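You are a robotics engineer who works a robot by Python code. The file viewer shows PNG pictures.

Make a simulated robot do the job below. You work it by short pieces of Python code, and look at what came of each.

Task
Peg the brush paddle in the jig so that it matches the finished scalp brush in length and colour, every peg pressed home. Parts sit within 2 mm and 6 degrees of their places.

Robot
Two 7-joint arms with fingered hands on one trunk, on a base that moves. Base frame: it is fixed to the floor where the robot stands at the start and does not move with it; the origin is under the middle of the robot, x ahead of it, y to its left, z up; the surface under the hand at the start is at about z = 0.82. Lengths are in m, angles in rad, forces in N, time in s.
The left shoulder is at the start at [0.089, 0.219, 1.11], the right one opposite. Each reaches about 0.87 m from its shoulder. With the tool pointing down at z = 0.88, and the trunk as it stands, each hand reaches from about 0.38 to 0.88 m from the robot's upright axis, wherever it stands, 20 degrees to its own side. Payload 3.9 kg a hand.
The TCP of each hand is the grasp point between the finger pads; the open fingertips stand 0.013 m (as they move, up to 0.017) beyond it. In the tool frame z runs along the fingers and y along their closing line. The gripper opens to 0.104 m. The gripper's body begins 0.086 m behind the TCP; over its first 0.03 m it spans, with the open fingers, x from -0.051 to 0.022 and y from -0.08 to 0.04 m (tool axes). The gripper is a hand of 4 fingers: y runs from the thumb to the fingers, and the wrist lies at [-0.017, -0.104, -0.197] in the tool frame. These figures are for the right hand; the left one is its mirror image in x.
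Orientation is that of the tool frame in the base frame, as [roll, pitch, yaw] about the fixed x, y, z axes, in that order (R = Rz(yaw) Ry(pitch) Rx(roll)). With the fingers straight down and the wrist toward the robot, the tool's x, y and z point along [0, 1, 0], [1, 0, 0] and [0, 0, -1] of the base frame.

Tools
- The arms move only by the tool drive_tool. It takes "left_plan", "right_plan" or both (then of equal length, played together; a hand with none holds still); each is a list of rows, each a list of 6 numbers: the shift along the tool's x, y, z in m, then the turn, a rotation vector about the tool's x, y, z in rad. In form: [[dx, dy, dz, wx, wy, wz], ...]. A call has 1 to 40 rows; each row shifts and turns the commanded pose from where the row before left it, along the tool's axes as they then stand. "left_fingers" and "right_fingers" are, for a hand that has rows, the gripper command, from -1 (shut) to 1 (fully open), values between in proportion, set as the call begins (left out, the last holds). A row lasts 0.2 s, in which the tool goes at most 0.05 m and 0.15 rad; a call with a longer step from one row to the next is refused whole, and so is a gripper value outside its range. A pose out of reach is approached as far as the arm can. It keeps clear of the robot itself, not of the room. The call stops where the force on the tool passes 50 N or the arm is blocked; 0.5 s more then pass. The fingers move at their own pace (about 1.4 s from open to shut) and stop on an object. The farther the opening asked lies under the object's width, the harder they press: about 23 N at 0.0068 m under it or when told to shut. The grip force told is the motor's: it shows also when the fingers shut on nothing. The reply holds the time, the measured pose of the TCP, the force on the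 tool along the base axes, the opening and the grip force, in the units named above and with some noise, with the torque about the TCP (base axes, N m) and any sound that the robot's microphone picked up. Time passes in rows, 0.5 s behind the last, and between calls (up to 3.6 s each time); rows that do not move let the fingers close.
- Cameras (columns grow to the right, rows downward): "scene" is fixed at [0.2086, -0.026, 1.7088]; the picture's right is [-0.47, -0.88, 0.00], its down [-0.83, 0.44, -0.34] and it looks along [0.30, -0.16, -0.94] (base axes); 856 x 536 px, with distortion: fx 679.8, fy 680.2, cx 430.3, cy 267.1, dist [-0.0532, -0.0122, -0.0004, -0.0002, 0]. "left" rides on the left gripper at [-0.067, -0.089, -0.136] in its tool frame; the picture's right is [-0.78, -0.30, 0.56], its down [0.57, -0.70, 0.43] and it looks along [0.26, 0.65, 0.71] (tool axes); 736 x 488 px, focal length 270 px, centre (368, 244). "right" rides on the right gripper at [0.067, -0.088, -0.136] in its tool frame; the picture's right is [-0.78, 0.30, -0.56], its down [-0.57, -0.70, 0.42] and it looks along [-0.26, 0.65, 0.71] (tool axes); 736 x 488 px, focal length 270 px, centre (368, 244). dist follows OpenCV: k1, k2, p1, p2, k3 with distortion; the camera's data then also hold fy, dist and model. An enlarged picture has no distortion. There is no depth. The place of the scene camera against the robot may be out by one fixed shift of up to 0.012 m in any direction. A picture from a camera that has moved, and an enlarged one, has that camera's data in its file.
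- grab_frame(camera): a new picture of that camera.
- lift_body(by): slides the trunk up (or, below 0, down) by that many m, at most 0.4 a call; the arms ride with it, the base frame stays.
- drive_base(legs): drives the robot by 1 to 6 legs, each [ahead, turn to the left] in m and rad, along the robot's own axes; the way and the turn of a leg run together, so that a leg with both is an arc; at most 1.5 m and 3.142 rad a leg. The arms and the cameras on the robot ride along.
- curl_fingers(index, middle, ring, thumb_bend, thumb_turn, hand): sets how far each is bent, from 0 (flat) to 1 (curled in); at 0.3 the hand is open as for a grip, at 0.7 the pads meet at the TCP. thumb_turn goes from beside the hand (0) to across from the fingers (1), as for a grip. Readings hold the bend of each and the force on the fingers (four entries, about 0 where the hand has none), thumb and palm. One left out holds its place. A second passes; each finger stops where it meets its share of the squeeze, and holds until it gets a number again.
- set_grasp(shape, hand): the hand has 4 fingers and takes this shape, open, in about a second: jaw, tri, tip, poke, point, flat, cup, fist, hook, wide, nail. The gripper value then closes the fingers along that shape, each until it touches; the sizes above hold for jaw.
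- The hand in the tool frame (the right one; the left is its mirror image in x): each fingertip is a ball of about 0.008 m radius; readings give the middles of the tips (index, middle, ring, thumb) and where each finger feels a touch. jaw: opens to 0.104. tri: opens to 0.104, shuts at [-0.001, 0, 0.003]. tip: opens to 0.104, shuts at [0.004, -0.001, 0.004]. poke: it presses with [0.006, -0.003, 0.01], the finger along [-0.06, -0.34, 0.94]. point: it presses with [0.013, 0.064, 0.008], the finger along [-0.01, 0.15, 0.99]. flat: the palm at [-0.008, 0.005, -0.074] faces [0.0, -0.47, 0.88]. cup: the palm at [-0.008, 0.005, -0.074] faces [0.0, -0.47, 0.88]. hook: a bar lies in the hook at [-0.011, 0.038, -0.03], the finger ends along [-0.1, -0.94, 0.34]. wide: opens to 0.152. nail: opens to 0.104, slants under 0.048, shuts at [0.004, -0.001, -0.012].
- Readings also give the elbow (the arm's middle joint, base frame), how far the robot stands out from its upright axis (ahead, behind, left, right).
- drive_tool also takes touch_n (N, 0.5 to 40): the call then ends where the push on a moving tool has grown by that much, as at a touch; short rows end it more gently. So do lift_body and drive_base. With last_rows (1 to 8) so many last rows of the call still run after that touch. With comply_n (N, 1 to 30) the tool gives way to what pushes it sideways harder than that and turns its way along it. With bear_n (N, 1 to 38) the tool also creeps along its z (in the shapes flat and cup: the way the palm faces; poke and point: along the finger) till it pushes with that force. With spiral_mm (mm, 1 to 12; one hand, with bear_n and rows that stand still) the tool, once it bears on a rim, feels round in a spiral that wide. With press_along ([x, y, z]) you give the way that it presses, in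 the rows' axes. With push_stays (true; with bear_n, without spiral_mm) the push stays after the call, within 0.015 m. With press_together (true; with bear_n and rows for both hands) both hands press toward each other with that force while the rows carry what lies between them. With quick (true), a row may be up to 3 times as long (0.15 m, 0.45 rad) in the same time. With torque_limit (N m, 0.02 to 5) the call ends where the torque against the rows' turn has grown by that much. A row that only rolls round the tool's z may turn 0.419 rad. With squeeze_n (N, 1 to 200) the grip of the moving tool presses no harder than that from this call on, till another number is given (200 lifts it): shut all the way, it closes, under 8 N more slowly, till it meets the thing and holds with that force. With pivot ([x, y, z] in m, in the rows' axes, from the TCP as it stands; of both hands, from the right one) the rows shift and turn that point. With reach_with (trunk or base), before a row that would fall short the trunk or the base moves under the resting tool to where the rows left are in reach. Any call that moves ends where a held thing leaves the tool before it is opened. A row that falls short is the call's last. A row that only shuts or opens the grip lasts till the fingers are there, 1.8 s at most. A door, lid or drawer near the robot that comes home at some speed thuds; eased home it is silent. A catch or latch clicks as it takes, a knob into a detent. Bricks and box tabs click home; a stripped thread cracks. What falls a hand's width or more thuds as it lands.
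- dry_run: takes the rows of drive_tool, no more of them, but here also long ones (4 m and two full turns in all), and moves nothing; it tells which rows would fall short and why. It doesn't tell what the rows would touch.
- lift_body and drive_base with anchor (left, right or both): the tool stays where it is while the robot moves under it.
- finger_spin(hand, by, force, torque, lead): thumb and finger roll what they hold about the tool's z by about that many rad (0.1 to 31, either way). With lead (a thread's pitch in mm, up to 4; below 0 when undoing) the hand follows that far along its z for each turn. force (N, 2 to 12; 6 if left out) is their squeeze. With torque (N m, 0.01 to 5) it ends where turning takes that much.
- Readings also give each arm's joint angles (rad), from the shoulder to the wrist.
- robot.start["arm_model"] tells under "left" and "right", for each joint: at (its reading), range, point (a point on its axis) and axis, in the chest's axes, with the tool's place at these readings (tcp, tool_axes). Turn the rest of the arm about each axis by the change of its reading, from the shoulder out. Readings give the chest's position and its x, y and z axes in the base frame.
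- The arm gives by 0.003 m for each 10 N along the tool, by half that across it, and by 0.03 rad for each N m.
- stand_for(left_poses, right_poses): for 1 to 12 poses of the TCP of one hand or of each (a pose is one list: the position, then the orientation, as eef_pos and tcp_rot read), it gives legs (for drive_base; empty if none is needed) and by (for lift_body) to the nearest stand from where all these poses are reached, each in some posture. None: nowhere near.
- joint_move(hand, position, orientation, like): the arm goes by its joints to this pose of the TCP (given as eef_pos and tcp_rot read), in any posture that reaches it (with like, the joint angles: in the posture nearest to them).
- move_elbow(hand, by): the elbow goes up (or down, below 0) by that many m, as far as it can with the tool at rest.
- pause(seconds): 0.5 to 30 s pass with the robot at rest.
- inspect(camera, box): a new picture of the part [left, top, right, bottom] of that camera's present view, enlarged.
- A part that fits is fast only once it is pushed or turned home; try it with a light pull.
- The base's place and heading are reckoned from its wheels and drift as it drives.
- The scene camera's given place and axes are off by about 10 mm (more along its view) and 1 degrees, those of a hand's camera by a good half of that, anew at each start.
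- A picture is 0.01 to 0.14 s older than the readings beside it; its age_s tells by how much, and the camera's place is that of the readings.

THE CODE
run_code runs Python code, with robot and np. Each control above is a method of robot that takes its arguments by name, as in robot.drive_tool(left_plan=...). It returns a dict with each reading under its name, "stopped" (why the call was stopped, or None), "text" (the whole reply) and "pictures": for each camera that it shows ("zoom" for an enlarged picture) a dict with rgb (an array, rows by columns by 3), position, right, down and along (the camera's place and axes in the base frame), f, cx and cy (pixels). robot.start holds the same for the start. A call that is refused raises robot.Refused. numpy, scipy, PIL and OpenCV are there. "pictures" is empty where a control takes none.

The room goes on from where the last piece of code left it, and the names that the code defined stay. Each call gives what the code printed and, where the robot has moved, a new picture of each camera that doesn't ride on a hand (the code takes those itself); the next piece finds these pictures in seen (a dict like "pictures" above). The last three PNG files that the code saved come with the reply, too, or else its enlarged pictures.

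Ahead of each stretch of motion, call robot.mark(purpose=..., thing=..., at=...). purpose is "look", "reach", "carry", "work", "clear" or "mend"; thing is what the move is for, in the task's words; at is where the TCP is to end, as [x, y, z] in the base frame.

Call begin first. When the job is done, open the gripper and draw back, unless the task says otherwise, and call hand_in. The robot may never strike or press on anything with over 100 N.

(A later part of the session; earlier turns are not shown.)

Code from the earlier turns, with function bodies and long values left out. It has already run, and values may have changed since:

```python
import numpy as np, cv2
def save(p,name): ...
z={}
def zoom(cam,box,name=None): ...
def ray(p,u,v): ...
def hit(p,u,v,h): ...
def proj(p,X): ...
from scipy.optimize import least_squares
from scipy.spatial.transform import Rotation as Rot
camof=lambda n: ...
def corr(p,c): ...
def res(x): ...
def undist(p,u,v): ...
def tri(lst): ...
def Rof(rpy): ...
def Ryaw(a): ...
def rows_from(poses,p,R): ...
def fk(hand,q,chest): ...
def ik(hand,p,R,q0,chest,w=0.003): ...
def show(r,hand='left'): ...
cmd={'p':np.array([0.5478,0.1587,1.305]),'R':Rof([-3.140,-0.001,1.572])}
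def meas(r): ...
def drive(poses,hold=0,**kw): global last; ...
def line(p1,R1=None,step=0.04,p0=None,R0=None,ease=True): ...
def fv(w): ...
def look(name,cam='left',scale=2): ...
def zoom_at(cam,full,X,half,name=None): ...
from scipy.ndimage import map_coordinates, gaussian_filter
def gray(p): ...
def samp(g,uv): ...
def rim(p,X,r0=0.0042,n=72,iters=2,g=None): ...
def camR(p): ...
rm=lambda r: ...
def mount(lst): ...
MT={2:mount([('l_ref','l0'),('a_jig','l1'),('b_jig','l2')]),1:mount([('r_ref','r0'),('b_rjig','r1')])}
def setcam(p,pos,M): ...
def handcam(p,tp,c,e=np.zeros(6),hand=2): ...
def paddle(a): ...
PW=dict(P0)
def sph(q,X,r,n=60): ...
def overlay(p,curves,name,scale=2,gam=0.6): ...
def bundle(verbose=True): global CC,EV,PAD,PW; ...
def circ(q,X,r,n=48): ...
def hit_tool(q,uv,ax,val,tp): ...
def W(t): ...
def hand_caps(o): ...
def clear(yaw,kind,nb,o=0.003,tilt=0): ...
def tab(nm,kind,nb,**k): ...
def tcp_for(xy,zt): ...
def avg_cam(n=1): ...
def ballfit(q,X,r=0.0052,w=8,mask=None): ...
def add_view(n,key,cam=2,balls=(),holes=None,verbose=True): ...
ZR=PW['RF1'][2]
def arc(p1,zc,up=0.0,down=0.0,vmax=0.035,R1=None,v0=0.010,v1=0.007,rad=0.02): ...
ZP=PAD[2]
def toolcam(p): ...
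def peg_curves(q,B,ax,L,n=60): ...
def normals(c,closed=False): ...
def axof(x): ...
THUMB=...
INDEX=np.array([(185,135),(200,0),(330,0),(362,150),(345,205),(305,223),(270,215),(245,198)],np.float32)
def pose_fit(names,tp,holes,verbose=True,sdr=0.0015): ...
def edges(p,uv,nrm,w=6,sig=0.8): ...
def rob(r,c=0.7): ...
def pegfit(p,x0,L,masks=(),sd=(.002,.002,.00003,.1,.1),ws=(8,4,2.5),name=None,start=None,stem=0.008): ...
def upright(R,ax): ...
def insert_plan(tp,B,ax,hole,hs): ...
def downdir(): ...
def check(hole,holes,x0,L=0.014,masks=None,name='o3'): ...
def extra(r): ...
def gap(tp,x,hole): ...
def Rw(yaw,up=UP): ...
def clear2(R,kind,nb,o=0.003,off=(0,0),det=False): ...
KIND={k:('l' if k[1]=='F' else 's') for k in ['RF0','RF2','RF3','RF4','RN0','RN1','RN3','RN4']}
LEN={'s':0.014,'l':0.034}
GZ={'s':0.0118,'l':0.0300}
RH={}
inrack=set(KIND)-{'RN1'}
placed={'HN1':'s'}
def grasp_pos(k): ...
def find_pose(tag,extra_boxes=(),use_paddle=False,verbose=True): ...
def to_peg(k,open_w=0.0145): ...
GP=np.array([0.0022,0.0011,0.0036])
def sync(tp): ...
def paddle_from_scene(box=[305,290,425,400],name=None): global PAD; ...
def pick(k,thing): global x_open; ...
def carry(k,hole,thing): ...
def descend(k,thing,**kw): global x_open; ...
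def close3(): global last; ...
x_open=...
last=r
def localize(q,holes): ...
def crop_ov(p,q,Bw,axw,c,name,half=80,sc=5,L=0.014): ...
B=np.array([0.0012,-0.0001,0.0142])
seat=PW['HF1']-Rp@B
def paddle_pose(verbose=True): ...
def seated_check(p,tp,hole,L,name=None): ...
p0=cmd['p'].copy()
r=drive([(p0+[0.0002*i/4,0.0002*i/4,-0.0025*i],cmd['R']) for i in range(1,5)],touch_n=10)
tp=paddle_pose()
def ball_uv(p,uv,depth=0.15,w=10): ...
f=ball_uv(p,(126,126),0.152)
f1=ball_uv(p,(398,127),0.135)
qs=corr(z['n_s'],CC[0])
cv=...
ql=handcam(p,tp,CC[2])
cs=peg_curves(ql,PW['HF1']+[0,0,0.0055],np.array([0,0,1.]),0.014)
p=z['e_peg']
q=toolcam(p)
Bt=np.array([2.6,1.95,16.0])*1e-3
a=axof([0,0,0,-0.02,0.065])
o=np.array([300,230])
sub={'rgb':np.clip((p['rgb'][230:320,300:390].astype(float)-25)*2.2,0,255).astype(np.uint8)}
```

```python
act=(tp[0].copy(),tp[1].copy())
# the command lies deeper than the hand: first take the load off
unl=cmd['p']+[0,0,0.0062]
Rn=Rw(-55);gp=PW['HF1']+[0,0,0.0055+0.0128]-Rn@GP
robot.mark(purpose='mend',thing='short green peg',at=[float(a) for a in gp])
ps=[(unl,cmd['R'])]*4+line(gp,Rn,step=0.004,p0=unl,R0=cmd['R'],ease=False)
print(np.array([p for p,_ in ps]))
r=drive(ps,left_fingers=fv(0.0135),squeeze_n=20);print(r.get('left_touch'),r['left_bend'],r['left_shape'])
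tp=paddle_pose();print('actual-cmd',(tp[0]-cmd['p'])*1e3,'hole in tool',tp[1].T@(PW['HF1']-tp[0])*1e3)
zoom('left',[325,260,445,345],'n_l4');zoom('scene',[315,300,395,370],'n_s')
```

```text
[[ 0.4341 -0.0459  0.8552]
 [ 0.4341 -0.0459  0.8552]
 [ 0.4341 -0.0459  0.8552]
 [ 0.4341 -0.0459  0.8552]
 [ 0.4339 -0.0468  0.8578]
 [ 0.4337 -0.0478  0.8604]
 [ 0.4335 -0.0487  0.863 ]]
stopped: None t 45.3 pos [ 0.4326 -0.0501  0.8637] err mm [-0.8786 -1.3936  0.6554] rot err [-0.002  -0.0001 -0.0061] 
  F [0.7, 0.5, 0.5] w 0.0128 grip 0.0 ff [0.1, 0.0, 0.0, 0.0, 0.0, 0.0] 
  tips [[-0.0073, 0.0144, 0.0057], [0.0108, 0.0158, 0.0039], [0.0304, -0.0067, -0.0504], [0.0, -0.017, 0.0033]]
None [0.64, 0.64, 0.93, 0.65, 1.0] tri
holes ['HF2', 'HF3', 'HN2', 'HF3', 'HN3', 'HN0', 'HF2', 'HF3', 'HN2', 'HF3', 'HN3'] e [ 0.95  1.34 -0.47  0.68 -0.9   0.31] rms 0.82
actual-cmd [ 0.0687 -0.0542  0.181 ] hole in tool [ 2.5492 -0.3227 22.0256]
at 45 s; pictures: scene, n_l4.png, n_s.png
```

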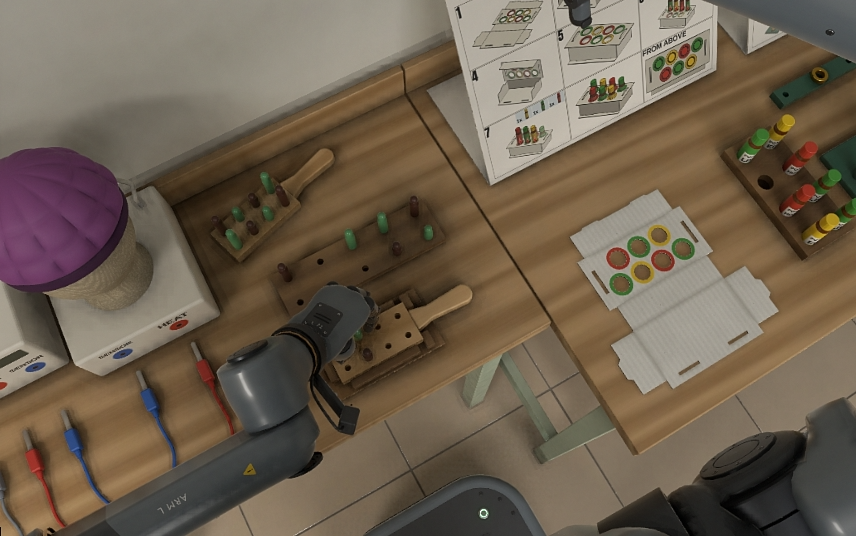

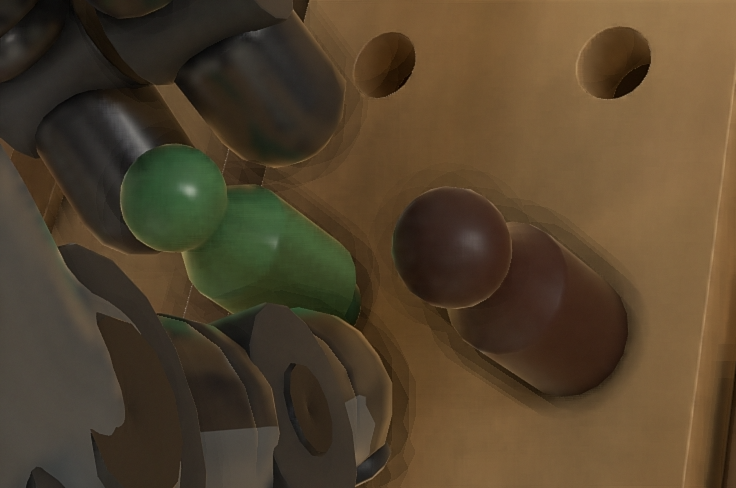

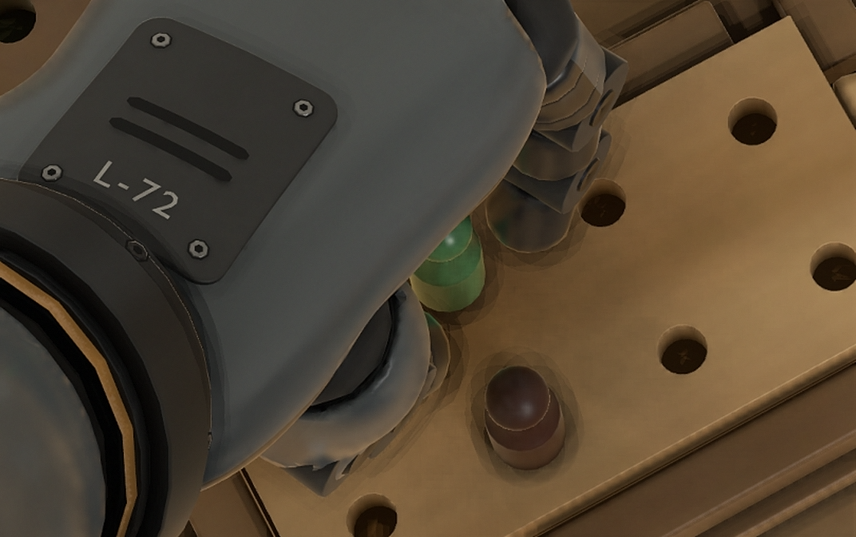

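```python
a=tp[1][2]/-tp[1][2][2];Bt=tp[1].T@(PW['HF1']+[0,0,0.0055]-tp[0])
x=pegfit(z['n_l4'],np.r_[Bt,a[0],a[1]],0.014,[THUMB+np.float32([25,62]),INDEX+np.float32([-15,-50])],ws=(14,8,4,2.5));print(Bt*1e3,x*1e3,a);gap(tp,x,'HF1')
sync(tp)
robot.mark(purpose='work',thing='short green peg',at=[float(a) for a in cmd['p']-[0,0,0.007]])
r=drive([],hold=2,left_fingers=-1);print(r.get('left_touch'))
def press(depth=0.016,f=17):
    p0=cmd['p'].copy();n=int(np.ceil(depth/0.003))
    r=drive([(p0-[0,0,depth*i/n],cmd['R']) for i in range(1,n+1)],touch_n=f);print('HEARD',r.get('heard'),r.get('left_touch'));return r
r=press(0.018)
tp=paddle_pose();print('actual-cmd',(tp[0]-cmd['p'])*1e3,'hole in tool',tp[1].T@(PW['HF1']-tp[0])*1e3)
zoom('left',[325,260,445,345],'n_l5')
x=pegfit(z['n_l5'],[0.0025,0.0005,0.0145,a[0],a[1]],0.014,[THUMB,INDEX],ws=(14,8,4,2.5),name='o1');print(x*1e3);gap(tp,x,'HF1')
```

```text
[ 2.4398  0.0704 16.5407] [  1.9321   0.0257  16.5346 -46.3077 135.7405] [-0.0199  0.0717 -1.    ]
gap mm 5.09, miss 0.38
stopped: None t 46.8 pos [ 0.4326 -0.0501  0.8635] err mm [-0.9474 -1.3394  0.2744] rot err [-0.0009 -0.0005 -0.0023] 
  F [0.5, -0.3, 0.0] w 0.0001 grip 20.1 ff [10.2, 10.2, 0.0, 0.0, 19.4, 0.0] 
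  tips [[-0.007, 0.0078, 0.0042], [0.0117, 0.0091, 0.0046], [0.0304, -0.0075, -0.0618], [0.0007, -0.0101, 0.0034]]
[[-0.0031, 0.0057, 0.004], [0.0068, 0.0057, 0.0041], None, [0.0008, -0.0039, 0.004]]
stopped: stopped in row 6 (left hand): the force on the tool changed by as much as was asked; the commanded pose now lies on the row's line, as far along as the tool got t 48.6 pos [ 0.4338 -0.0505  0.8588] err mm [0. 0. 0.] rot err [0. 0. 0.] 
  F [-0.4, 1.1, 2.4] w 0.0004 grip 20.2 ff [12.1, 12.7, 0.1, 0.0, 20.6, 0.0] 
  tips [[-0.0072, 0.0075, 0.0033], [0.0106, 0.0085, 0.0045], [0.0306, -0.0043, -0.0639], [0.0005, -0.0091, 0.003]]
HEARD snap [[-0.0024, 0.005, 0.0038], [0.0067, 0.0052, 0.0036], None, [0.0015, -0.0044, 0.0026]]
holes ['HF2', 'HN2', 'HF3', 'HN3', 'HN0', 'HF2', 'HN2', 'HF3', 'HN3'] e [-0.08  1.53 -0.37 -0.13  0.79 -1.6 ] rms 0.87
actual-cmd [-0.0823  1.5349 -0.3726] hole in tool [ 2.4271 -0.2735 17.222 ]
[  1.5403  -1.1314  14.4952 -41.6143 113.8403]
gap mm 0.98, miss 0.04
at 49 s; pictures: scene, n_l5.png, o1.png
```

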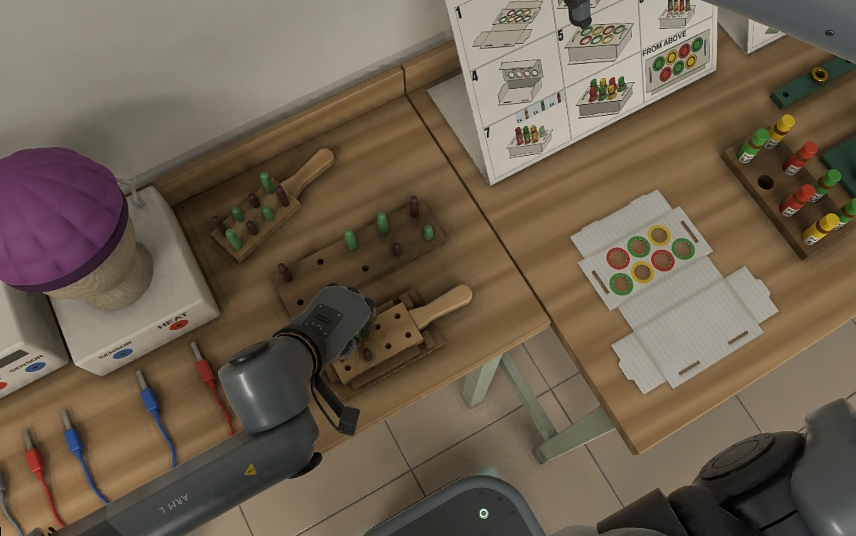

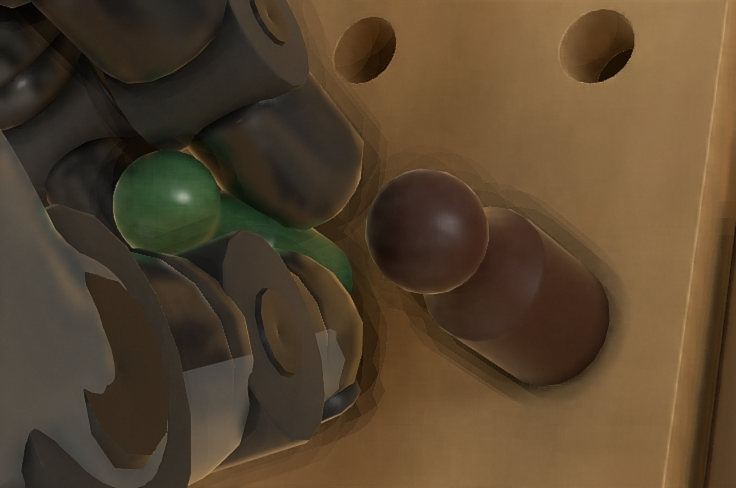

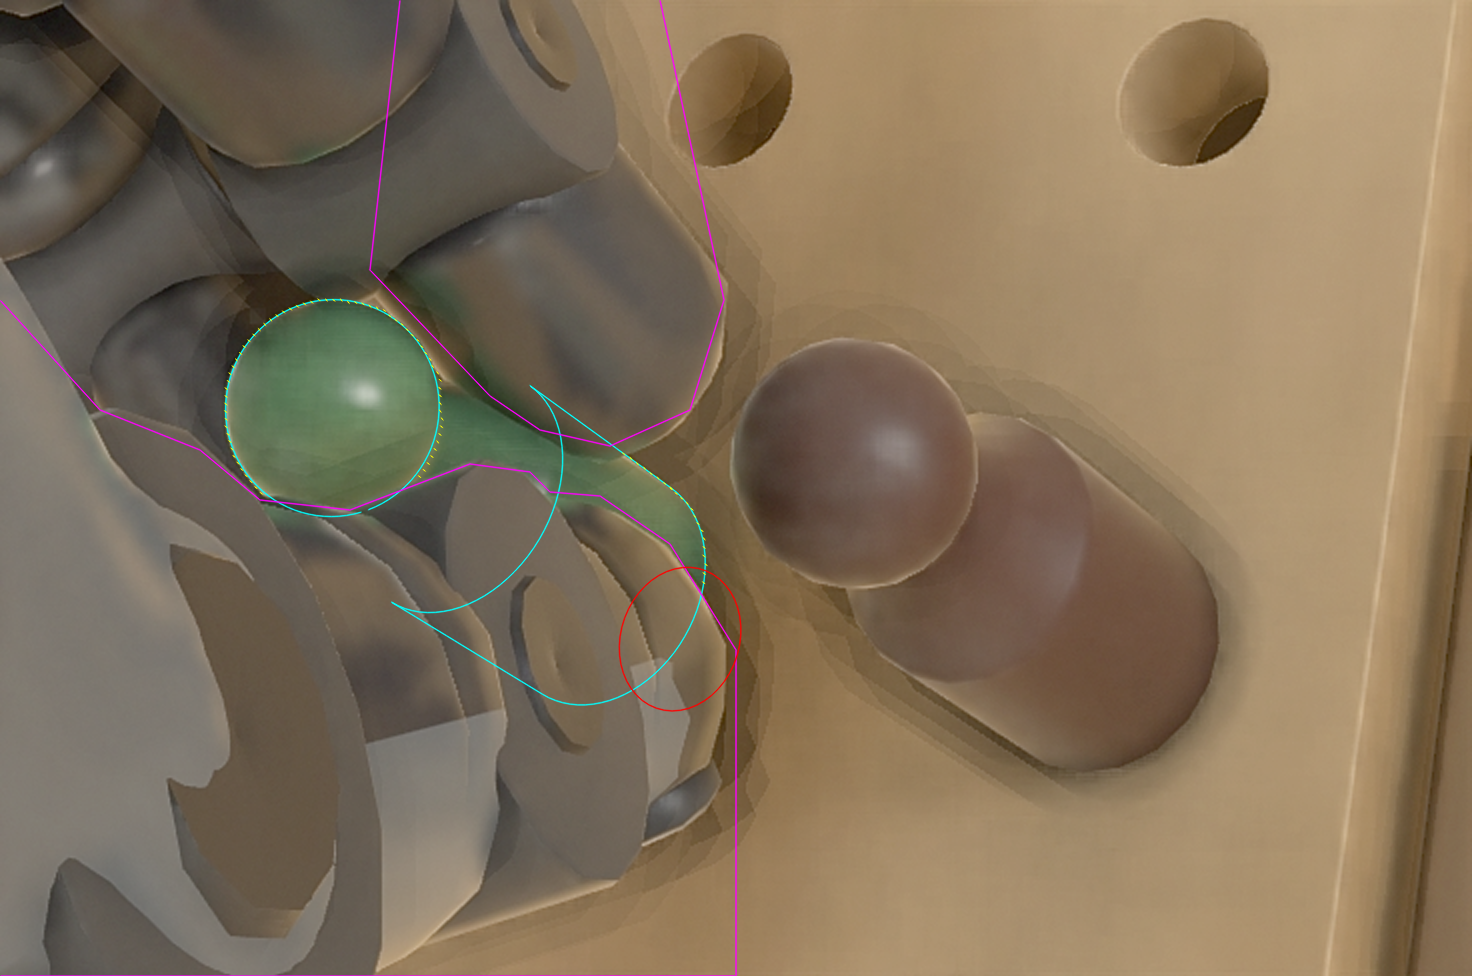

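```python
p=z['n_l5']
seated_check(p,tp,'HN1',0.014)
for uv,d,hole in [((167,204),0.152,'HF1'),((427,231),0.135,'HN1')]:
    f=ball_uv(p,uv,d);print(hole,f[:3],end=' ');gap(tp,f[3],hole)
paddle_from_scene([315,300,415,380],'n_s')
tp=paddle_pose();gap(tp,x,'HF1');seated_check(p,tp,'HN1',0.014)
for uv,d,hole in [((167,204),0.152,'HF1'),((427,231),0.135,'HN1')]:
    f=ball_uv(p,uv,d);print(hole,end=' ');gap(tp,f[3],hole)
```

```text
HN1 tilt [-0.012  0.002] gap mm 0.55, miss 0.04
HF1 (array([166.4982, 204.2365]), np.float64(5.174899572651263), np.float64(0.22306696843550006)) gap mm 26.51, miss 1.04
HN1 (array([427.7484, 232.6605]), np.float64(5.097668651539649), np.float64(0.3445072161002293)) gap mm 25.15, miss 0.30
paddle moved [0.05 0.21 0.19] ['HF2', 'HF3', 'HN0', 'HN2', 'HN3']
holes ['HF2', 'HN2', 'HF3', 'HN2', 'HN3', 'HN0', 'HF2', 'HN2', 'HF3', 'HN3'] e [-0.04  1.75 -0.37 -0.05  0.63 -1.46] rms 0.93
gap mm 0.99, miss 0.04
HN1 tilt [-0.012  0.002] gap mm 0.54, miss 0.04
HF1 gap mm 26.51, miss 1.04
HN1 gap mm 25.14, miss 0.31
at 49 s; pictures: n_s.png
```

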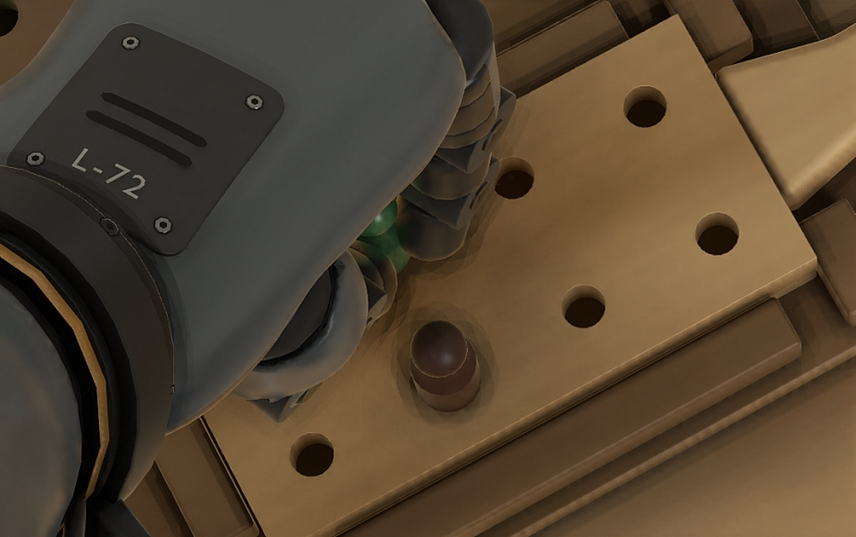

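```python
placed['HF1']='s'
def hand_caps(o):
    segs=[]
    for x0,x1,yd,yp in [(-0.008,-0.0105,0.0195,0.031),(0.011,0.012,0.0215,0.041)]:
        tip=[x0,0.011+o,0.004];dip=[(x0+x1)/2,yd+.85*o,-0.009];pip=[x1,yp+.4*o,-0.034]
        segs+=[(tip,dip,.008,.0095),(dip,pip,.0095,.0105)]
    tip=[0,-0.0135-o,0.003];ip=[0,-0.0225-.85*o,-0.0135];m=[0,-0.034-.4*o,-0.043]
    segs+=[(tip,ip,.008,.0105),(ip,m,.0105,.013)]
    segs+=[([.035,.027,-.08],[.034,.025,-.034],.01,.0105),([.034,.025,-.034],[.032,-.002,-.037],.0105,.0095)]
    S_=[]
    for a,b,r0,r1 in segs:
        for t in np.linspace(0,1,9): S_.append(list(np.array(a)*(1-t)+np.array(b)*t)+[r0*(1-t)+r1*t])
    return np.array(S_)
GH={'s':0.0155,'l':0.0335}
order=[('RF3','HN0'),('RF4','HF0'),('RN4','HN2'),('RN3','HF2'),('RF0','HN3'),('RF2','HF3')]
ir=set(inrack);pl=dict(placed);ys=[-15,-30,-38,-45,-52,-60,-75];print(ys)
for k,h in order:
    ir.discard(k)
    print(k,'pick ',[clear2(Rw(y),KIND[k],[(*(RH[j]-RH[k])[:2],KIND[j]) for j in ir]+[(1,1,'s')]) for y in ys])
    print(h,'place',[clear2(Rw(y),KIND[k],[(*(PW[j]-PW[h])[:2],v) for j,v in pl.items()]) for y in ys]);pl[h]=KIND[k]
```

```text
[-15, -30, -38, -45, -52, -60, -75]
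RF3 pick  [8.5, 11.5, 13.6, 13.0, 11.4, 10.2, 8.2]
HN0 place [7.9, 4.1, 2.6, 1.6, 1.0, 0.9, 2.5]
RF4 pick  [8.5, 11.5, 13.6, 15.7, 17.8, 20.0, 20.0]
HF0 place [-8.6, -1.9, 1.7, 1.6, 1.0, 0.9, 2.5]
RN4 pick  [17.8, 20.0, 20.0, 20.0, 18.2, 14.6, 9.0]
HN2 place [10.0, 11.9, 9.9, 7.2, 4.1, 0.5, -6.2]
RN3 pick  [10.4, 16.0, 17.7, 18.3, 18.4, 19.7, 20.0]
HF2 place [-8.3, -1.7, 0.6, -0.3, -0.1, 0.5, -6.2]
RF0 pick  [20.0, 20.0, 20.0, 20.0, 20.0, 20.0, 20.0]
HN3 place [15.2, 14.5, 12.2, 10.1, 8.1, 5.7, 2.0]
RF2 pick  [20.0, 20.0, 20.0, 20.0, 20.0, 20.0, 20.0]
HF3 place [-8.6, -1.9, 1.7, 4.5, 7.0, 5.7, 2.0]
at 49 s; pictures: none, as the robot has not moved
```

```python
RW=Rw(-42);OPEN=0.0145
def leave_to(k,thing):
    g=grasp_pos(k);hz=ZR+LEN[KIND[k]]+0.016+0.012+0.004
    top=max([ZP+LEN[v]+0.016 for v in placed.values()]+[ZR+0.05])
    ps=[(cmd['p'],cmd['R'])]+arc(np.r_[g[:2],hz],max(top+0.012+0.012,hz+0.008),up=0.022,down=0.004,R1=RW,vmax=0.04)
    robot.mark(purpose='reach',thing=thing,at=[float(a) for a in g])
    r=drive(ps,left_fingers=fv(OPEN))
    if r['stopped']: return None
    tp=find_pose('x');print('actual-cmd',(tp[0]-cmd['p'])*1e3,Rot.from_matrix(tp[1]@cmd['R'].T).as_rotvec());sync(tp);return tp
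sync(tp)
tp=leave_to('RF3','long green peg')
paddle_from_scene(name='s_pad');look('L7')
full=handcam(z['L4'],tp,CC[2])
for h in placed:
    p=zoom_at('left',full,PW[h]+[0,0,.012],55,'c_'+h)
```

```text
stopped: None t 51.9 pos [ 0.5582 -0.1536  0.896 ] err mm [ 0.1376 -0.0217 -2.1767] rot err [-0.0022  0.0051 -0.0001] 
  F [-0.2, 0.3, 1.2] w 0.0134 grip 0.1 ff [0.1, 0.1, 0.1, 0.1, 0.1, 0.1] 
  tips [[-0.0083, 0.0157, 0.0036], [0.011, 0.0156, 0.0048], [0.0299, -0.0065, -0.0555], [-0.0001, -0.0159, 0.0033]]
used ['RF4', 'RN4', 'RF2', 'RN3', 'RN2'] e [-0.28  0.45 -0.03  0.71  0.49 -0.87] rms 0.54
actual-cmd [-0.1402  0.427  -2.2116] [-0.0015  0.0056 -0.001 ]
paddle moved [-0.04 -0.   -0.01] ['HF0', 'HF2', 'HF3', 'HN0', 'HN2', 'HN3']
at 52 s; pictures: scene, L7.png, c_HN1.png, c_HF1.png
```

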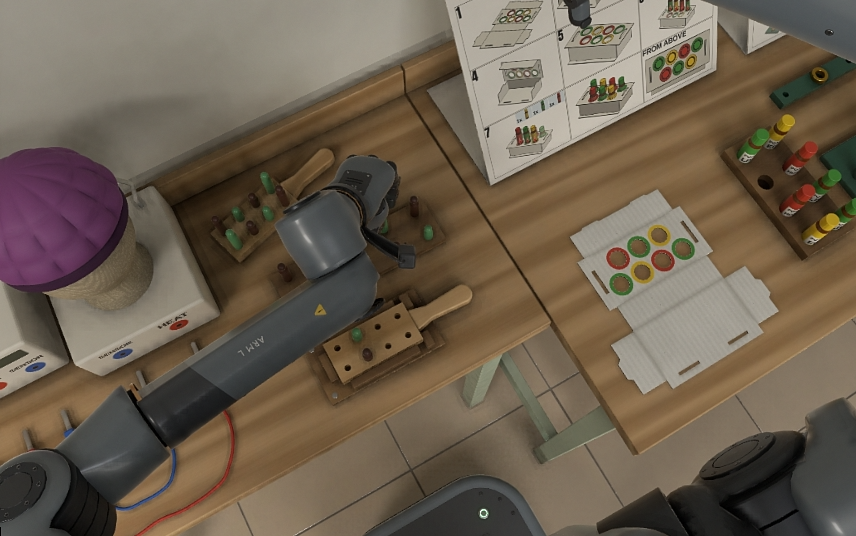

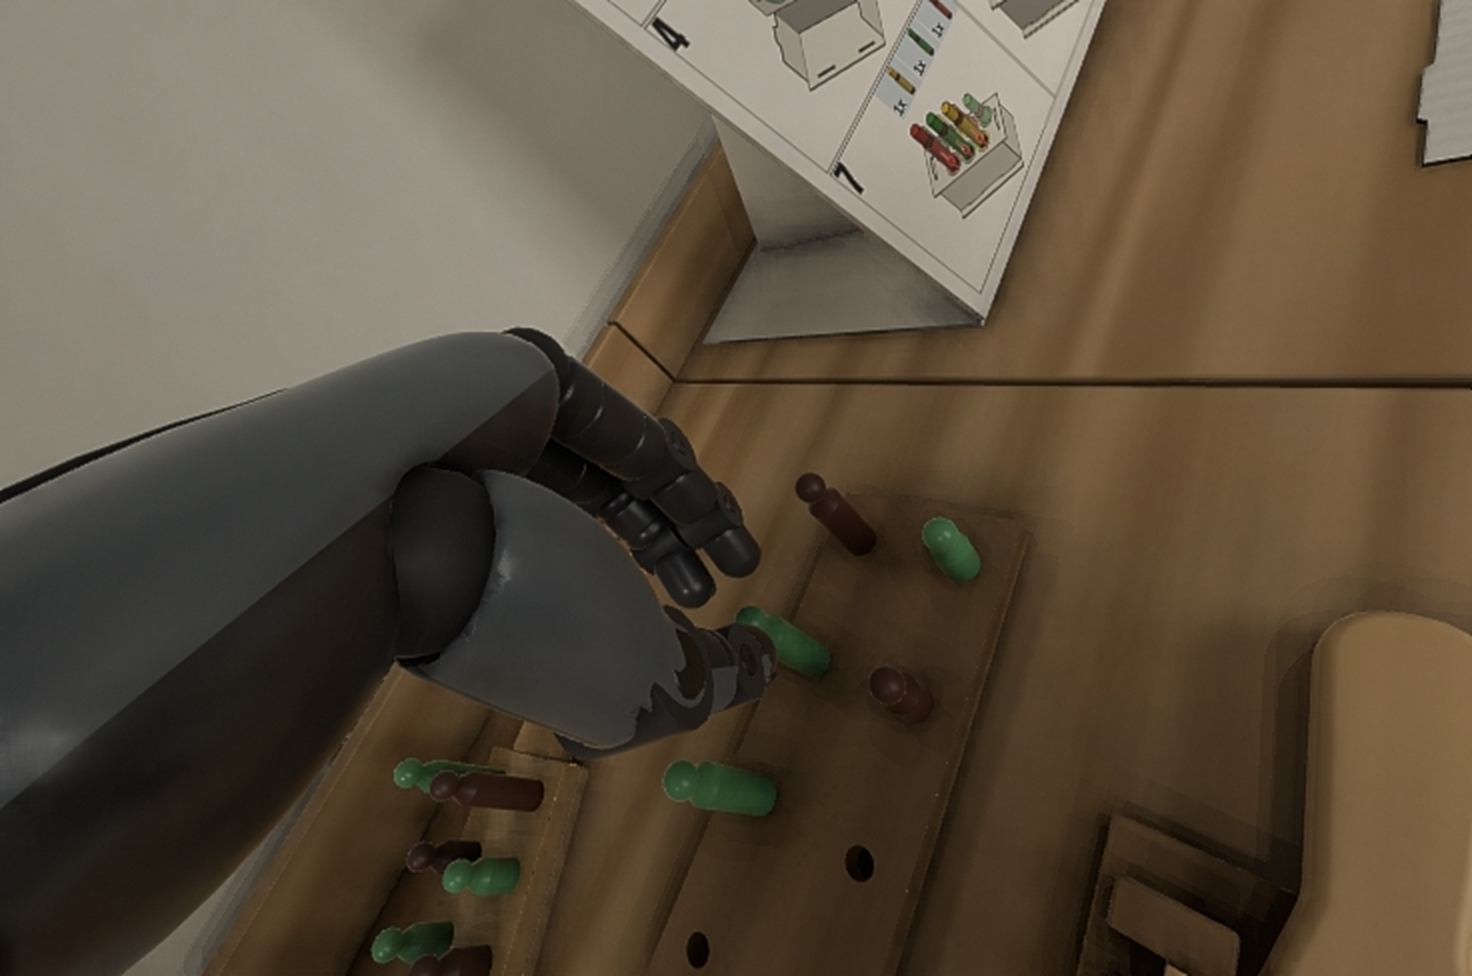

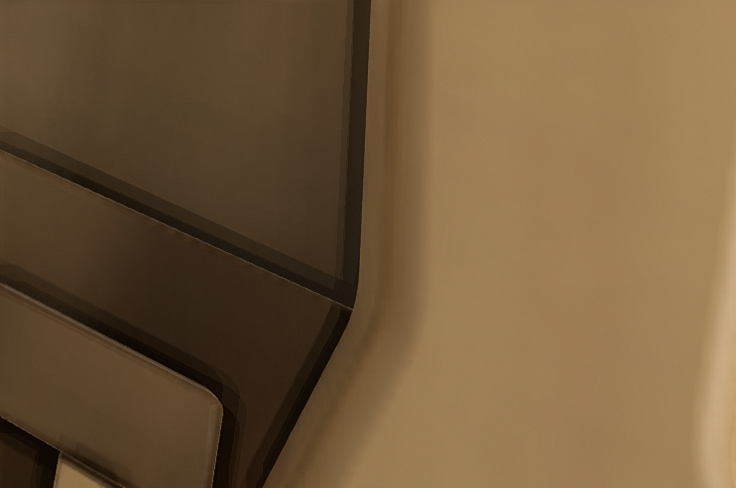

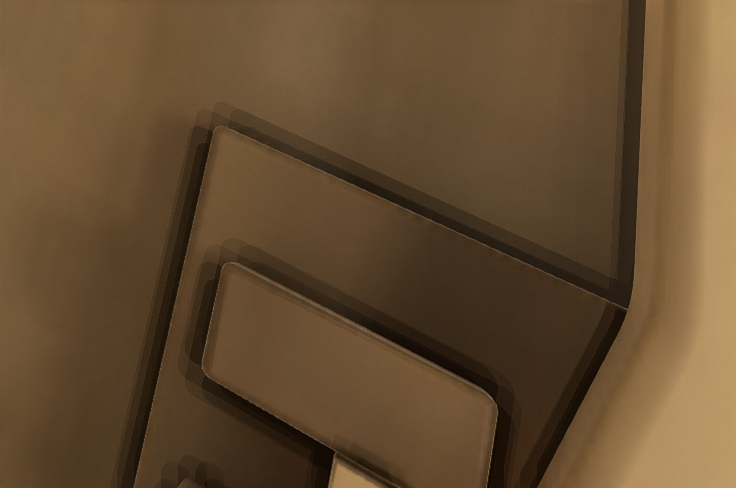

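```python
def grab_carry(k,hole,thing,zc):
    global x_open
    g=grasp_pos(k);robot.mark(purpose='reach',thing=thing,at=[float(a) for a in g]);L=LEN[KIND[k]]
    h=cmd['p'][2]-g[2];n=int(np.ceil(h/0.005))
    r=drive([(g+[0,0,h*(1-(i+1)/n)],RW) for i in range(n)],touch_n=4)
    if r['stopped']: return None
    zoom('left',[325,260,445,345],'p_open');B0=RW.T@(RH[k]-g);a=RW[2]/-RW[2][2]
    x_open=pegfit(z['p_open'],np.r_[B0,a[0],a[1]],L,[THUMB+np.float32([22,55]),INDEX+np.float32([-15,-50])],ws=(12,6,3,2.5));print('planned',B0*1e3,'seen',x_open*1e3)
    if np.linalg.norm(x_open[:2]-B0[:2])>0.002: return None
    r=drive([],hold=1,left_fingers=-1,squeeze_n=20);print(r.get('left_touch'))
    if min(np.array(r['left_finger forces'])[[0,1,4]])<1.5: return None
    inrack.discard(k);PW[k]=RH[k].copy()
    seat=PW[hole]-RW@B0;robot.mark(purpose='carry',thing=thing,at=[float(a) for a in seat])
    r=drive(arc(seat+[0,0,0.015],zc,up=0.016,down=0.004,vmax=0.04));print(r.get('left_touch'))
    if r['stopped']: return None
    tp=paddle_pose();print('actual-cmd',(tp[0]-cmd['p'])*1e3,Rot.from_matrix(tp[1]@cmd['R'].T).as_rotvec());sync(tp)
    zoom('left',[325,260,445,345],'p_hover')
    x0=np.r_[B0-[0,0,0.0008],a[0],a[1]]
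    x=pegfit(z['p_hover'],x0,L,[THUMB+np.float32([0,-4]),INDEX+np.float32([0,4])],ws=(20,10,5,2.5),name='o1',stem=0.006);print('held',x*1e3,'axis at grip',(x[:3]+axof(x)*GZ[KIND[k]])*1e3)
    return tp,x
out=grab_carry('RF3','HN0','long green peg',0.924)
```

```text
stopped: None t 54.0 pos [ 0.5579 -0.154   0.8665] err mm [-0.1624 -0.4217  0.7657] rot err [ 0.0038 -0.0017 -0.0031] 
  F [0.0, -0.6, 0.7] w 0.0134 grip 0.1 ff [0.1, 0.1, 0.1, 0.1, 0.0, 0.1] 
  tips [[-0.0083, 0.0157, 0.0036], [0.011, 0.0156, 0.0048], [0.0299, -0.0065, -0.0555], [-0.0001, -0.0159, 0.0033]]
planned [ 2.7984 -0.9945 33.5208] seen [  3.0384  -2.019   33.5173 -24.5899  58.8329]
stopped: None t 54.9 pos [ 0.5582 -0.154   0.8662] err mm [ 0.1376 -0.4217  0.4657] rot err [ 0.0038 -0.0017 -0.0031] 
  F [0.2, -0.4, -0.3] w 0.0041 grip 20.1 ff [6.3, 7.9, 0.0, 0.1, 13.4, 0.0] 
  tips [[-0.0069, 0.0091, 0.0038], [0.0113, 0.0102, 0.0034], [0.0299, -0.0064, -0.0573], [0.0001, -0.01, 0.0021]]
[[-0.0025, 0.0058, 0.0044], [0.0065, 0.0067, 0.0026], None, [0.0011, -0.0041, 0.0032]]
stopped: None t 57.5 pos [ 0.404  -0.0204  0.8902] err mm [ 0.4645 -1.2773  0.4554] rot err [ 0.0038 -0.0017 -0.0031] 
  F [0.4, -0.7, -1.8] w 0.0033 grip 19.9 ff [9.9, 11.2, 0.1, 0.0, 17.6, 0.0] 
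  tips [[-0.0069, 0.0091, 0.0038], [0.0113, 0.0102, 0.0034], [0.0302, -0.0046, -0.0637], [-0.0009, -0.0092, 0.0025]]
[[-0.0031, 0.0065, 0.0034], [0.0071, 0.0075, 0.0033], None, [0.0, -0.0032, 0.0033]]
holes ['HF2', 'HF3', 'HN2', 'HN3', 'HF2', 'HF3', 'HN2', 'HN3', 'HN0', 'HF2', 'HF3', 'HN2', 'HN3', 'HF2', 'HF3', 'HN2', 'HN3'] e [-0.82  0.73 -0.48  0.59  0.15  1.13] rms 0.45
actual-cmd [-0.3532 -0.5438 -0.0275] [ 0.0044 -0.0015 -0.002 ]
held [  2.1478  -2.2671  32.7148   5.0338 174.6766] axis at grip [2.2966 2.895  3.1626]
at 58 s; pictures: scene, p_open.png, p_hover.png, o1.png
```

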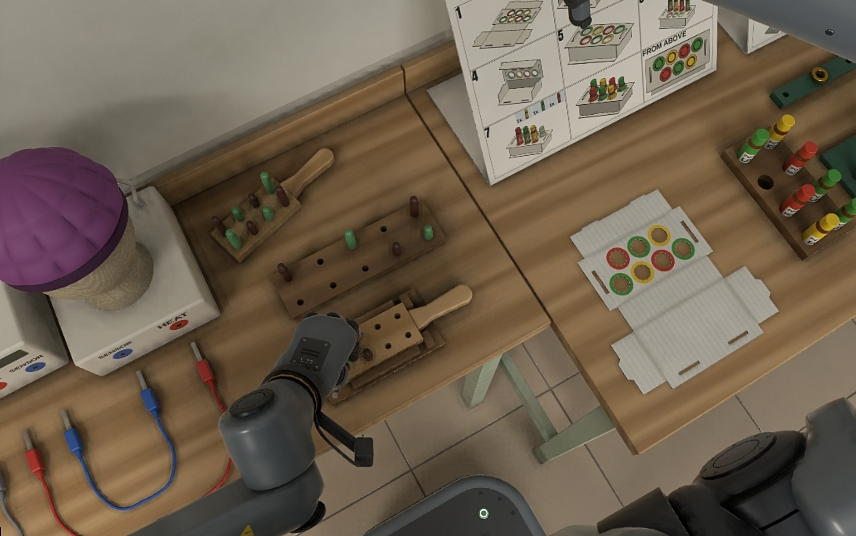

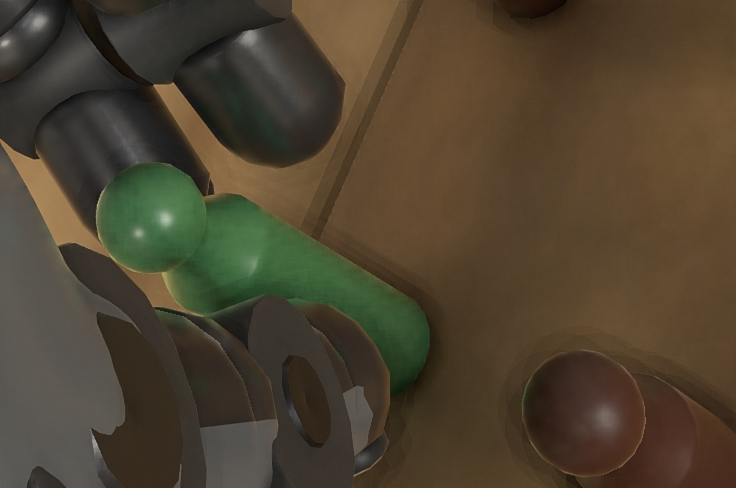

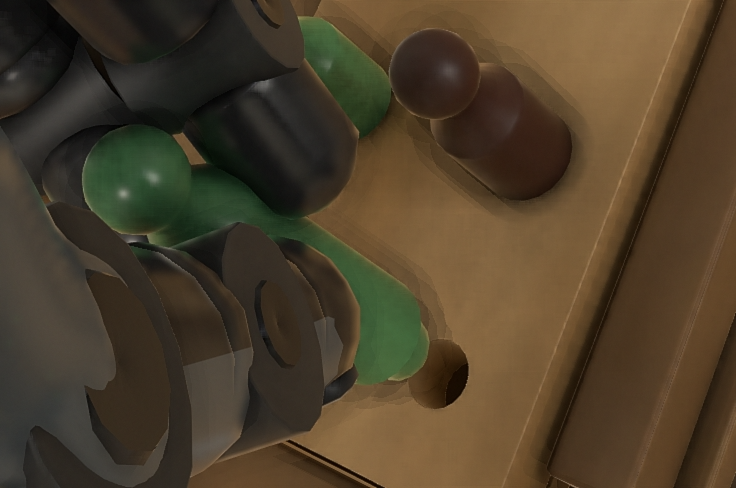

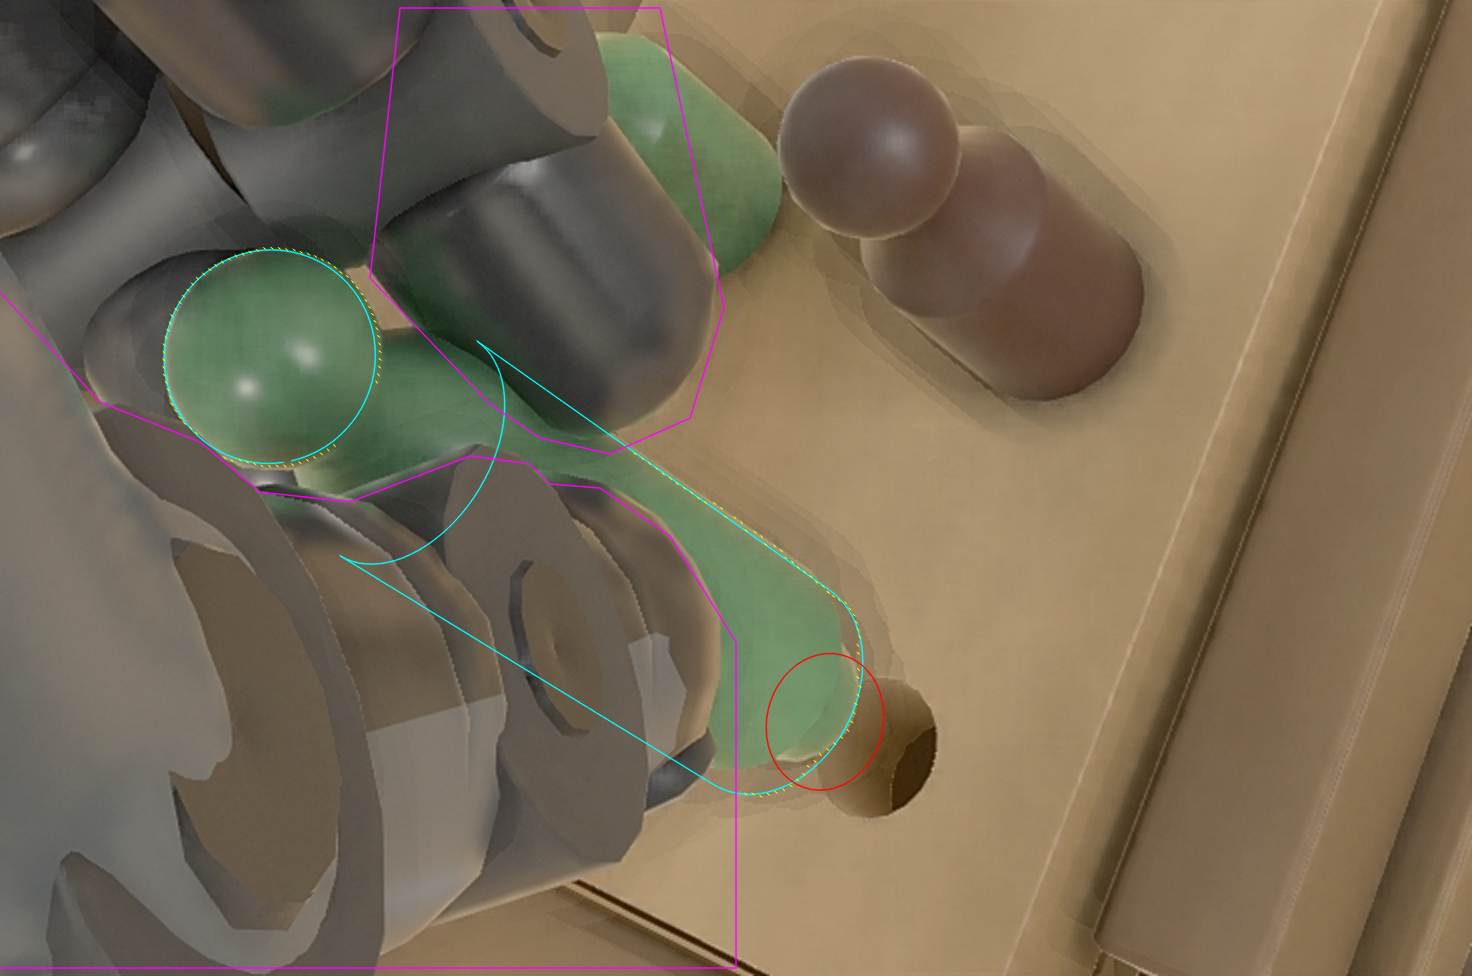

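```python
def circum(T):
    T=np.array([t for t in T if t is not None]);A=2*(T[1:,:2]-T[0,:2]);b=(T[1:,:2]**2).sum(1)-(T[0,:2]**2).sum();return np.r_[np.linalg.solve(A,b),T[:,2].mean()]
def pegness(p,col):
    f=p['rgb'].astype(float)+8
    g=(f[...,1]-f[...,0])/(f[...,1]+f[...,0]) if col=='g' else (f[...,0]-f[...,1])/(f[...,1]+f[...,0])*1.0-0.25*np.log(f.mean(2))
    return gaussian_filter(g,1.0)
def pegfit2(p,x0,L,col,grip=None,masks=(),name=None,sdz=0.001,ws=(20,10,5,3),useball=True):
    q=toolcam(p);x0=np.array(x0,float);x=x0.copy();G=pegness(p,col);keys=(['ball'] if useball else [])+['s1','s2','base']
    cur=lambda x:np.vstack([peg_curves(q,x[:3],axof(x),L)[k] for k in keys])
    for w in ws:
        cs=peg_curves(q,x[:3],axof(x),L);c=np.vstack([cs[k] for k in keys]);n=np.vstack([normals(cs[k],k=='ball') for k in keys])
        kind=np.concatenate([[k]*len(cs[k]) for k in keys]);isb=kind=='ball'
        cen=np.where(isb[:,None],cs['ball'].mean(0),proj(q,x[:3]+axof(x)*0.004));n*=np.sign(((c-cen)*n).sum(1))[:,None]
        ok=np.ones(len(c),bool)
        for m in masks: ok&=np.array([cv2.pointPolygonTest(m,(float(u),float(v)),True)<-3 for u,v in c])
        ok&=isb|np.array([cv2.pointPolygonTest(cs['ball'].astype(np.float32),(float(u),float(v)),True)<-4 for u,v in c])
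        st=circ(q,x[:3]-axof(x)*0.005,0.004).astype(np.float32)
        if useball: ok&=(kind!='base')|np.array([cv2.pointPolygonTest(st,(float(u),float(v)),True)<-3 for u,v in c])
        o,g=edges(p,c,n,w,1.0);wt=np.clip(g/0.1,0,1)
        t=np.arange(-w,w+.01,.25);I=samp(G,c[:,None]+n[:,None]*t[None,:,None]);D=I[:,:-4]-I[:,4:];o2=t[2:-2][D.argmax(1)];g2=D.max(1)
        o=np.where(isb,o,o2);wt=np.where(isb,wt*0.6,np.clip(g2/0.02,0,1))*ok;E=c+n*o[:,None]
        def res(x):
            r=[wt*rob(((cur(x)-E)*n).sum(1),max(0.7,w/4)),(x-x0)/[.003,.003,sdz/3,.1,.1]]
            if grip is not None:
                a=axof(x);P_=x[:3]+a*(grip[2]-x[2])/a[2];r.append((P_-grip)[:2]/0.00012)
            return np.concatenate(r)
        x=least_squares(res,x,x_scale=[.001]*3+[.05]*2).x
    if name:
        cs=peg_curves(q,x[:3],axof(x),L)
        overlay(p,[(cs[k],(0,255,255)) for k in cs]+[(np.array([e-.4,e+.4]),(255,255,0)) for e in E[wt>0.3]]+[(circ(q,x[:3]-axof(x)*0.006,0.004),(255,0,0)),(circ(q,x[:3]-axof(x)*0.010,0.002),(255,0,255))],name)
    return x
tp,_=out
gc=0.5*circum(last['left_touch'])+0.5*circum([last['left_fingertips'][i] for i in (0,1,3)]);print('grip',gc*1e3)
MK=[THUMB+np.float32([-2,-8]),INDEX+np.float32([0,4])]
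for gr in [None,gc]:
    x=pegfit2(z['p_hover'],[0.0028,-0.001,0.0327,-0.02,0.1],0.034,'g',gr,MK,name='o1');print(x*1e3,'axis at grip',(x[:3]+axof(x)*0.029)*1e3,'tip',(x[:3]-axof(x)*0.008)*1e3)
seated_check(z['p_hover'],tp,'HN1',0.014)
a=tp[1][2]/-tp[1][2][2];xx=pegfit2(z['p_hover'],np.r_[tp[1].T@(PW['HF1']-tp[0]),a[:2]],0.014,'g',None,[INDEX+np.float32([0,0])],useball=False,sdz=0.0001,ws=(6,4,3));gap(tp,xx,'HF1')
```

```text
grip [2.5285 2.5061 3.2833]
[  2.9381  -0.3563  32.4871 -20.5063 120.0764] axis at grip [2.3477 3.1004 3.6999] tip [ 3.1009 -1.3099 40.4284]
[  2.8001  -0.5293  32.1176 -21.815  115.8262] axis at grip [2.1718 2.8066 3.3169] tip [ 2.9734 -1.4495 40.0626]
HN1 tilt [-0.018  0.002] gap mm 0.46, miss 0.02
gap mm 0.65, miss 0.11
at 58 s; pictures: o1.png
```

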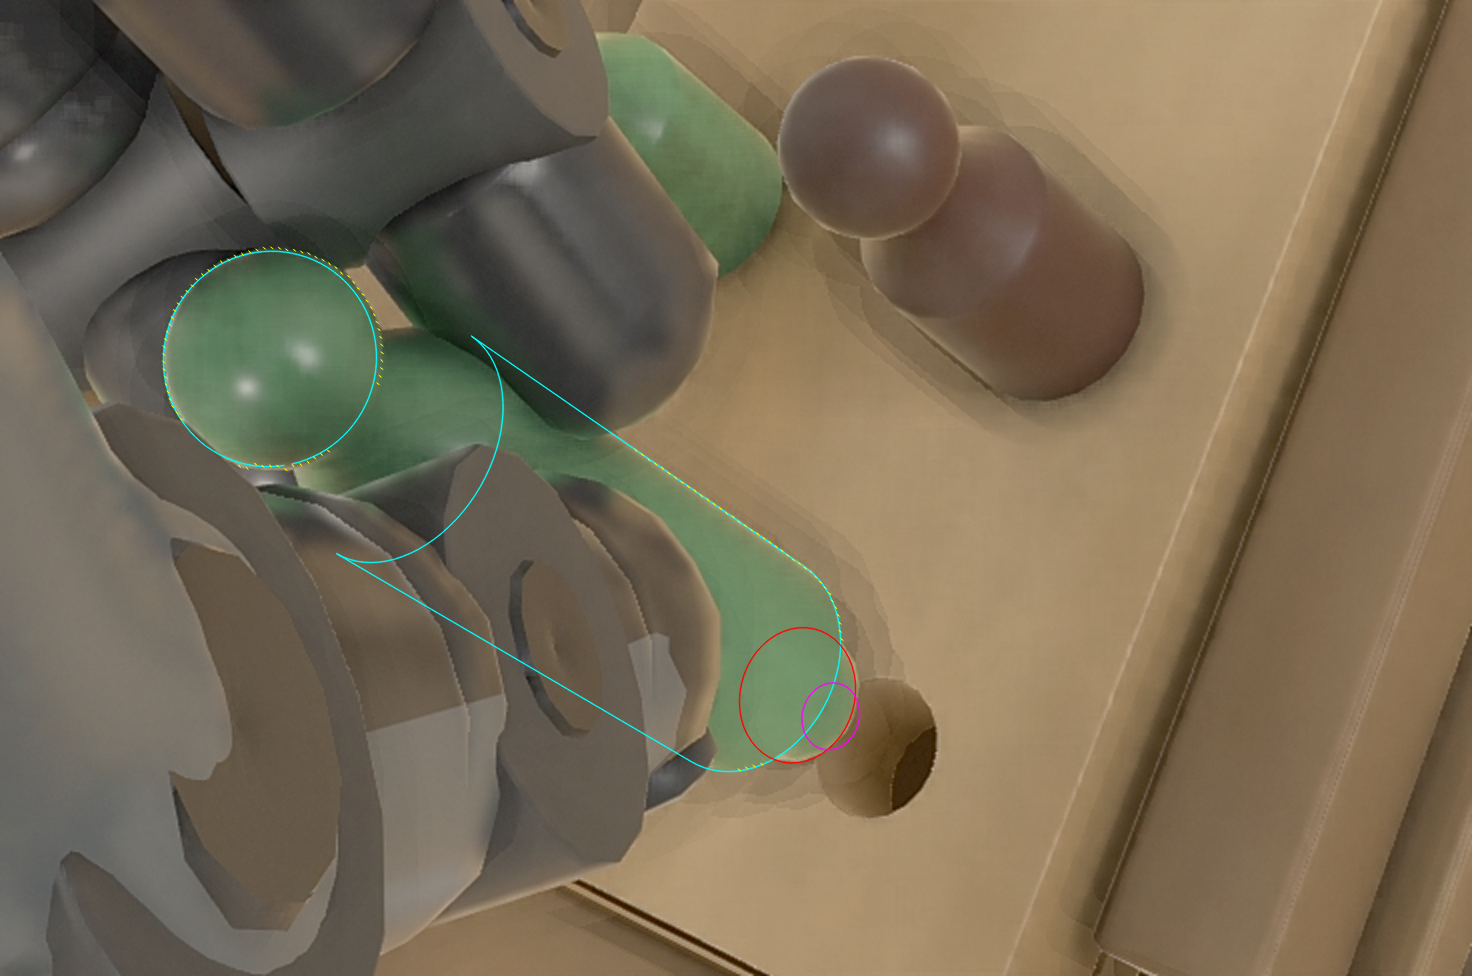

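```python
def insert(tp,x,hole,thing,kind):
    B=x[:3];ax=axof(x)
    hs=[0.013,0.010,0.0075,0.005,0.002,-0.001,-0.004,-0.007,-0.010,-0.013]
    ps=insert_plan(tp,B,ax,PW[hole],hs)
    robot.mark(purpose='work',thing=thing,at=[float(a) for a in ps[4][0]-[0,0,0.002]])
    r=drive(ps,touch_n=17);print('HEARD',r.get('heard'),r.get('left_touch'))
    placed[hole]=kind
    tp=paddle_pose();print('actual-cmd',(tp[0]-cmd['p'])*1e3,'hole in tool',tp[1].T@(PW[hole]-tp[0])*1e3)
    zoom('left',[325,260,445,345],'p_in')
    a=tp[1][2]/-tp[1][2][2]
    xx=pegfit2(z['p_in'],np.r_[tp[1].T@(PW[hole]-tp[0]),a[:2]],LEN[kind],'g' if 'green' in thing else 'b',None,MK,name='o1',sdz=0.0001,ws=(12,6,3));print('tilt',xx[3:]-a[:2]);gap(tp,xx,hole)
    cmd['p']=tp[0]-[0,0,max(0,r['left_force'][2])*0.0005];cmd['R']=tp[1]
    return r
r=insert(tp,x,'HN0','long green peg','l')
```

```text
stopped: stopped in row 10 (left hand): the force on the tool changed by as much as was asked; the commanded pose now lies on the row's line, as far along as the tool got t 60.1 pos [ 0.4033 -0.0183  0.8742] err mm [0. 0. 0.] rot err [0. 0. 0.] 
  F [-0.3, -0.2, 2.9] w 0.0037 grip 19.5 ff [11.3, 12.5, 0.0, 0.0, 19.7, 0.1] 
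  tips [[-0.0069, 0.0091, 0.0038], [0.0106, 0.0097, 0.003], [0.0302, -0.0046, -0.0637], [-0.0009, -0.0092, 0.0025]]
HEARD snap [[-0.003, 0.0052, 0.0031], [0.0069, 0.0073, 0.003], None, [-0.0005, -0.0035, 0.0032]]
holes ['HF2', 'HF3', 'HN2', 'HN3', 'HF2', 'HF3', 'HN2', 'HN3', 'HF2', 'HF3', 'HN2', 'HN3', 'HF2', 'HF3', 'HN2', 'HN3'] e [-0.5  -0.29 -0.78  0.28  1.18 -0.96] rms 0.4
actual-cmd [-0.4992 -0.2858 -0.7822] hole in tool [ 3.0234 -1.671  32.2011]
tilt [-0.0002  0.0491]
gap mm 0.54, miss 0.08
at 60 s; pictures: scene, p_in.png, o1.png
```

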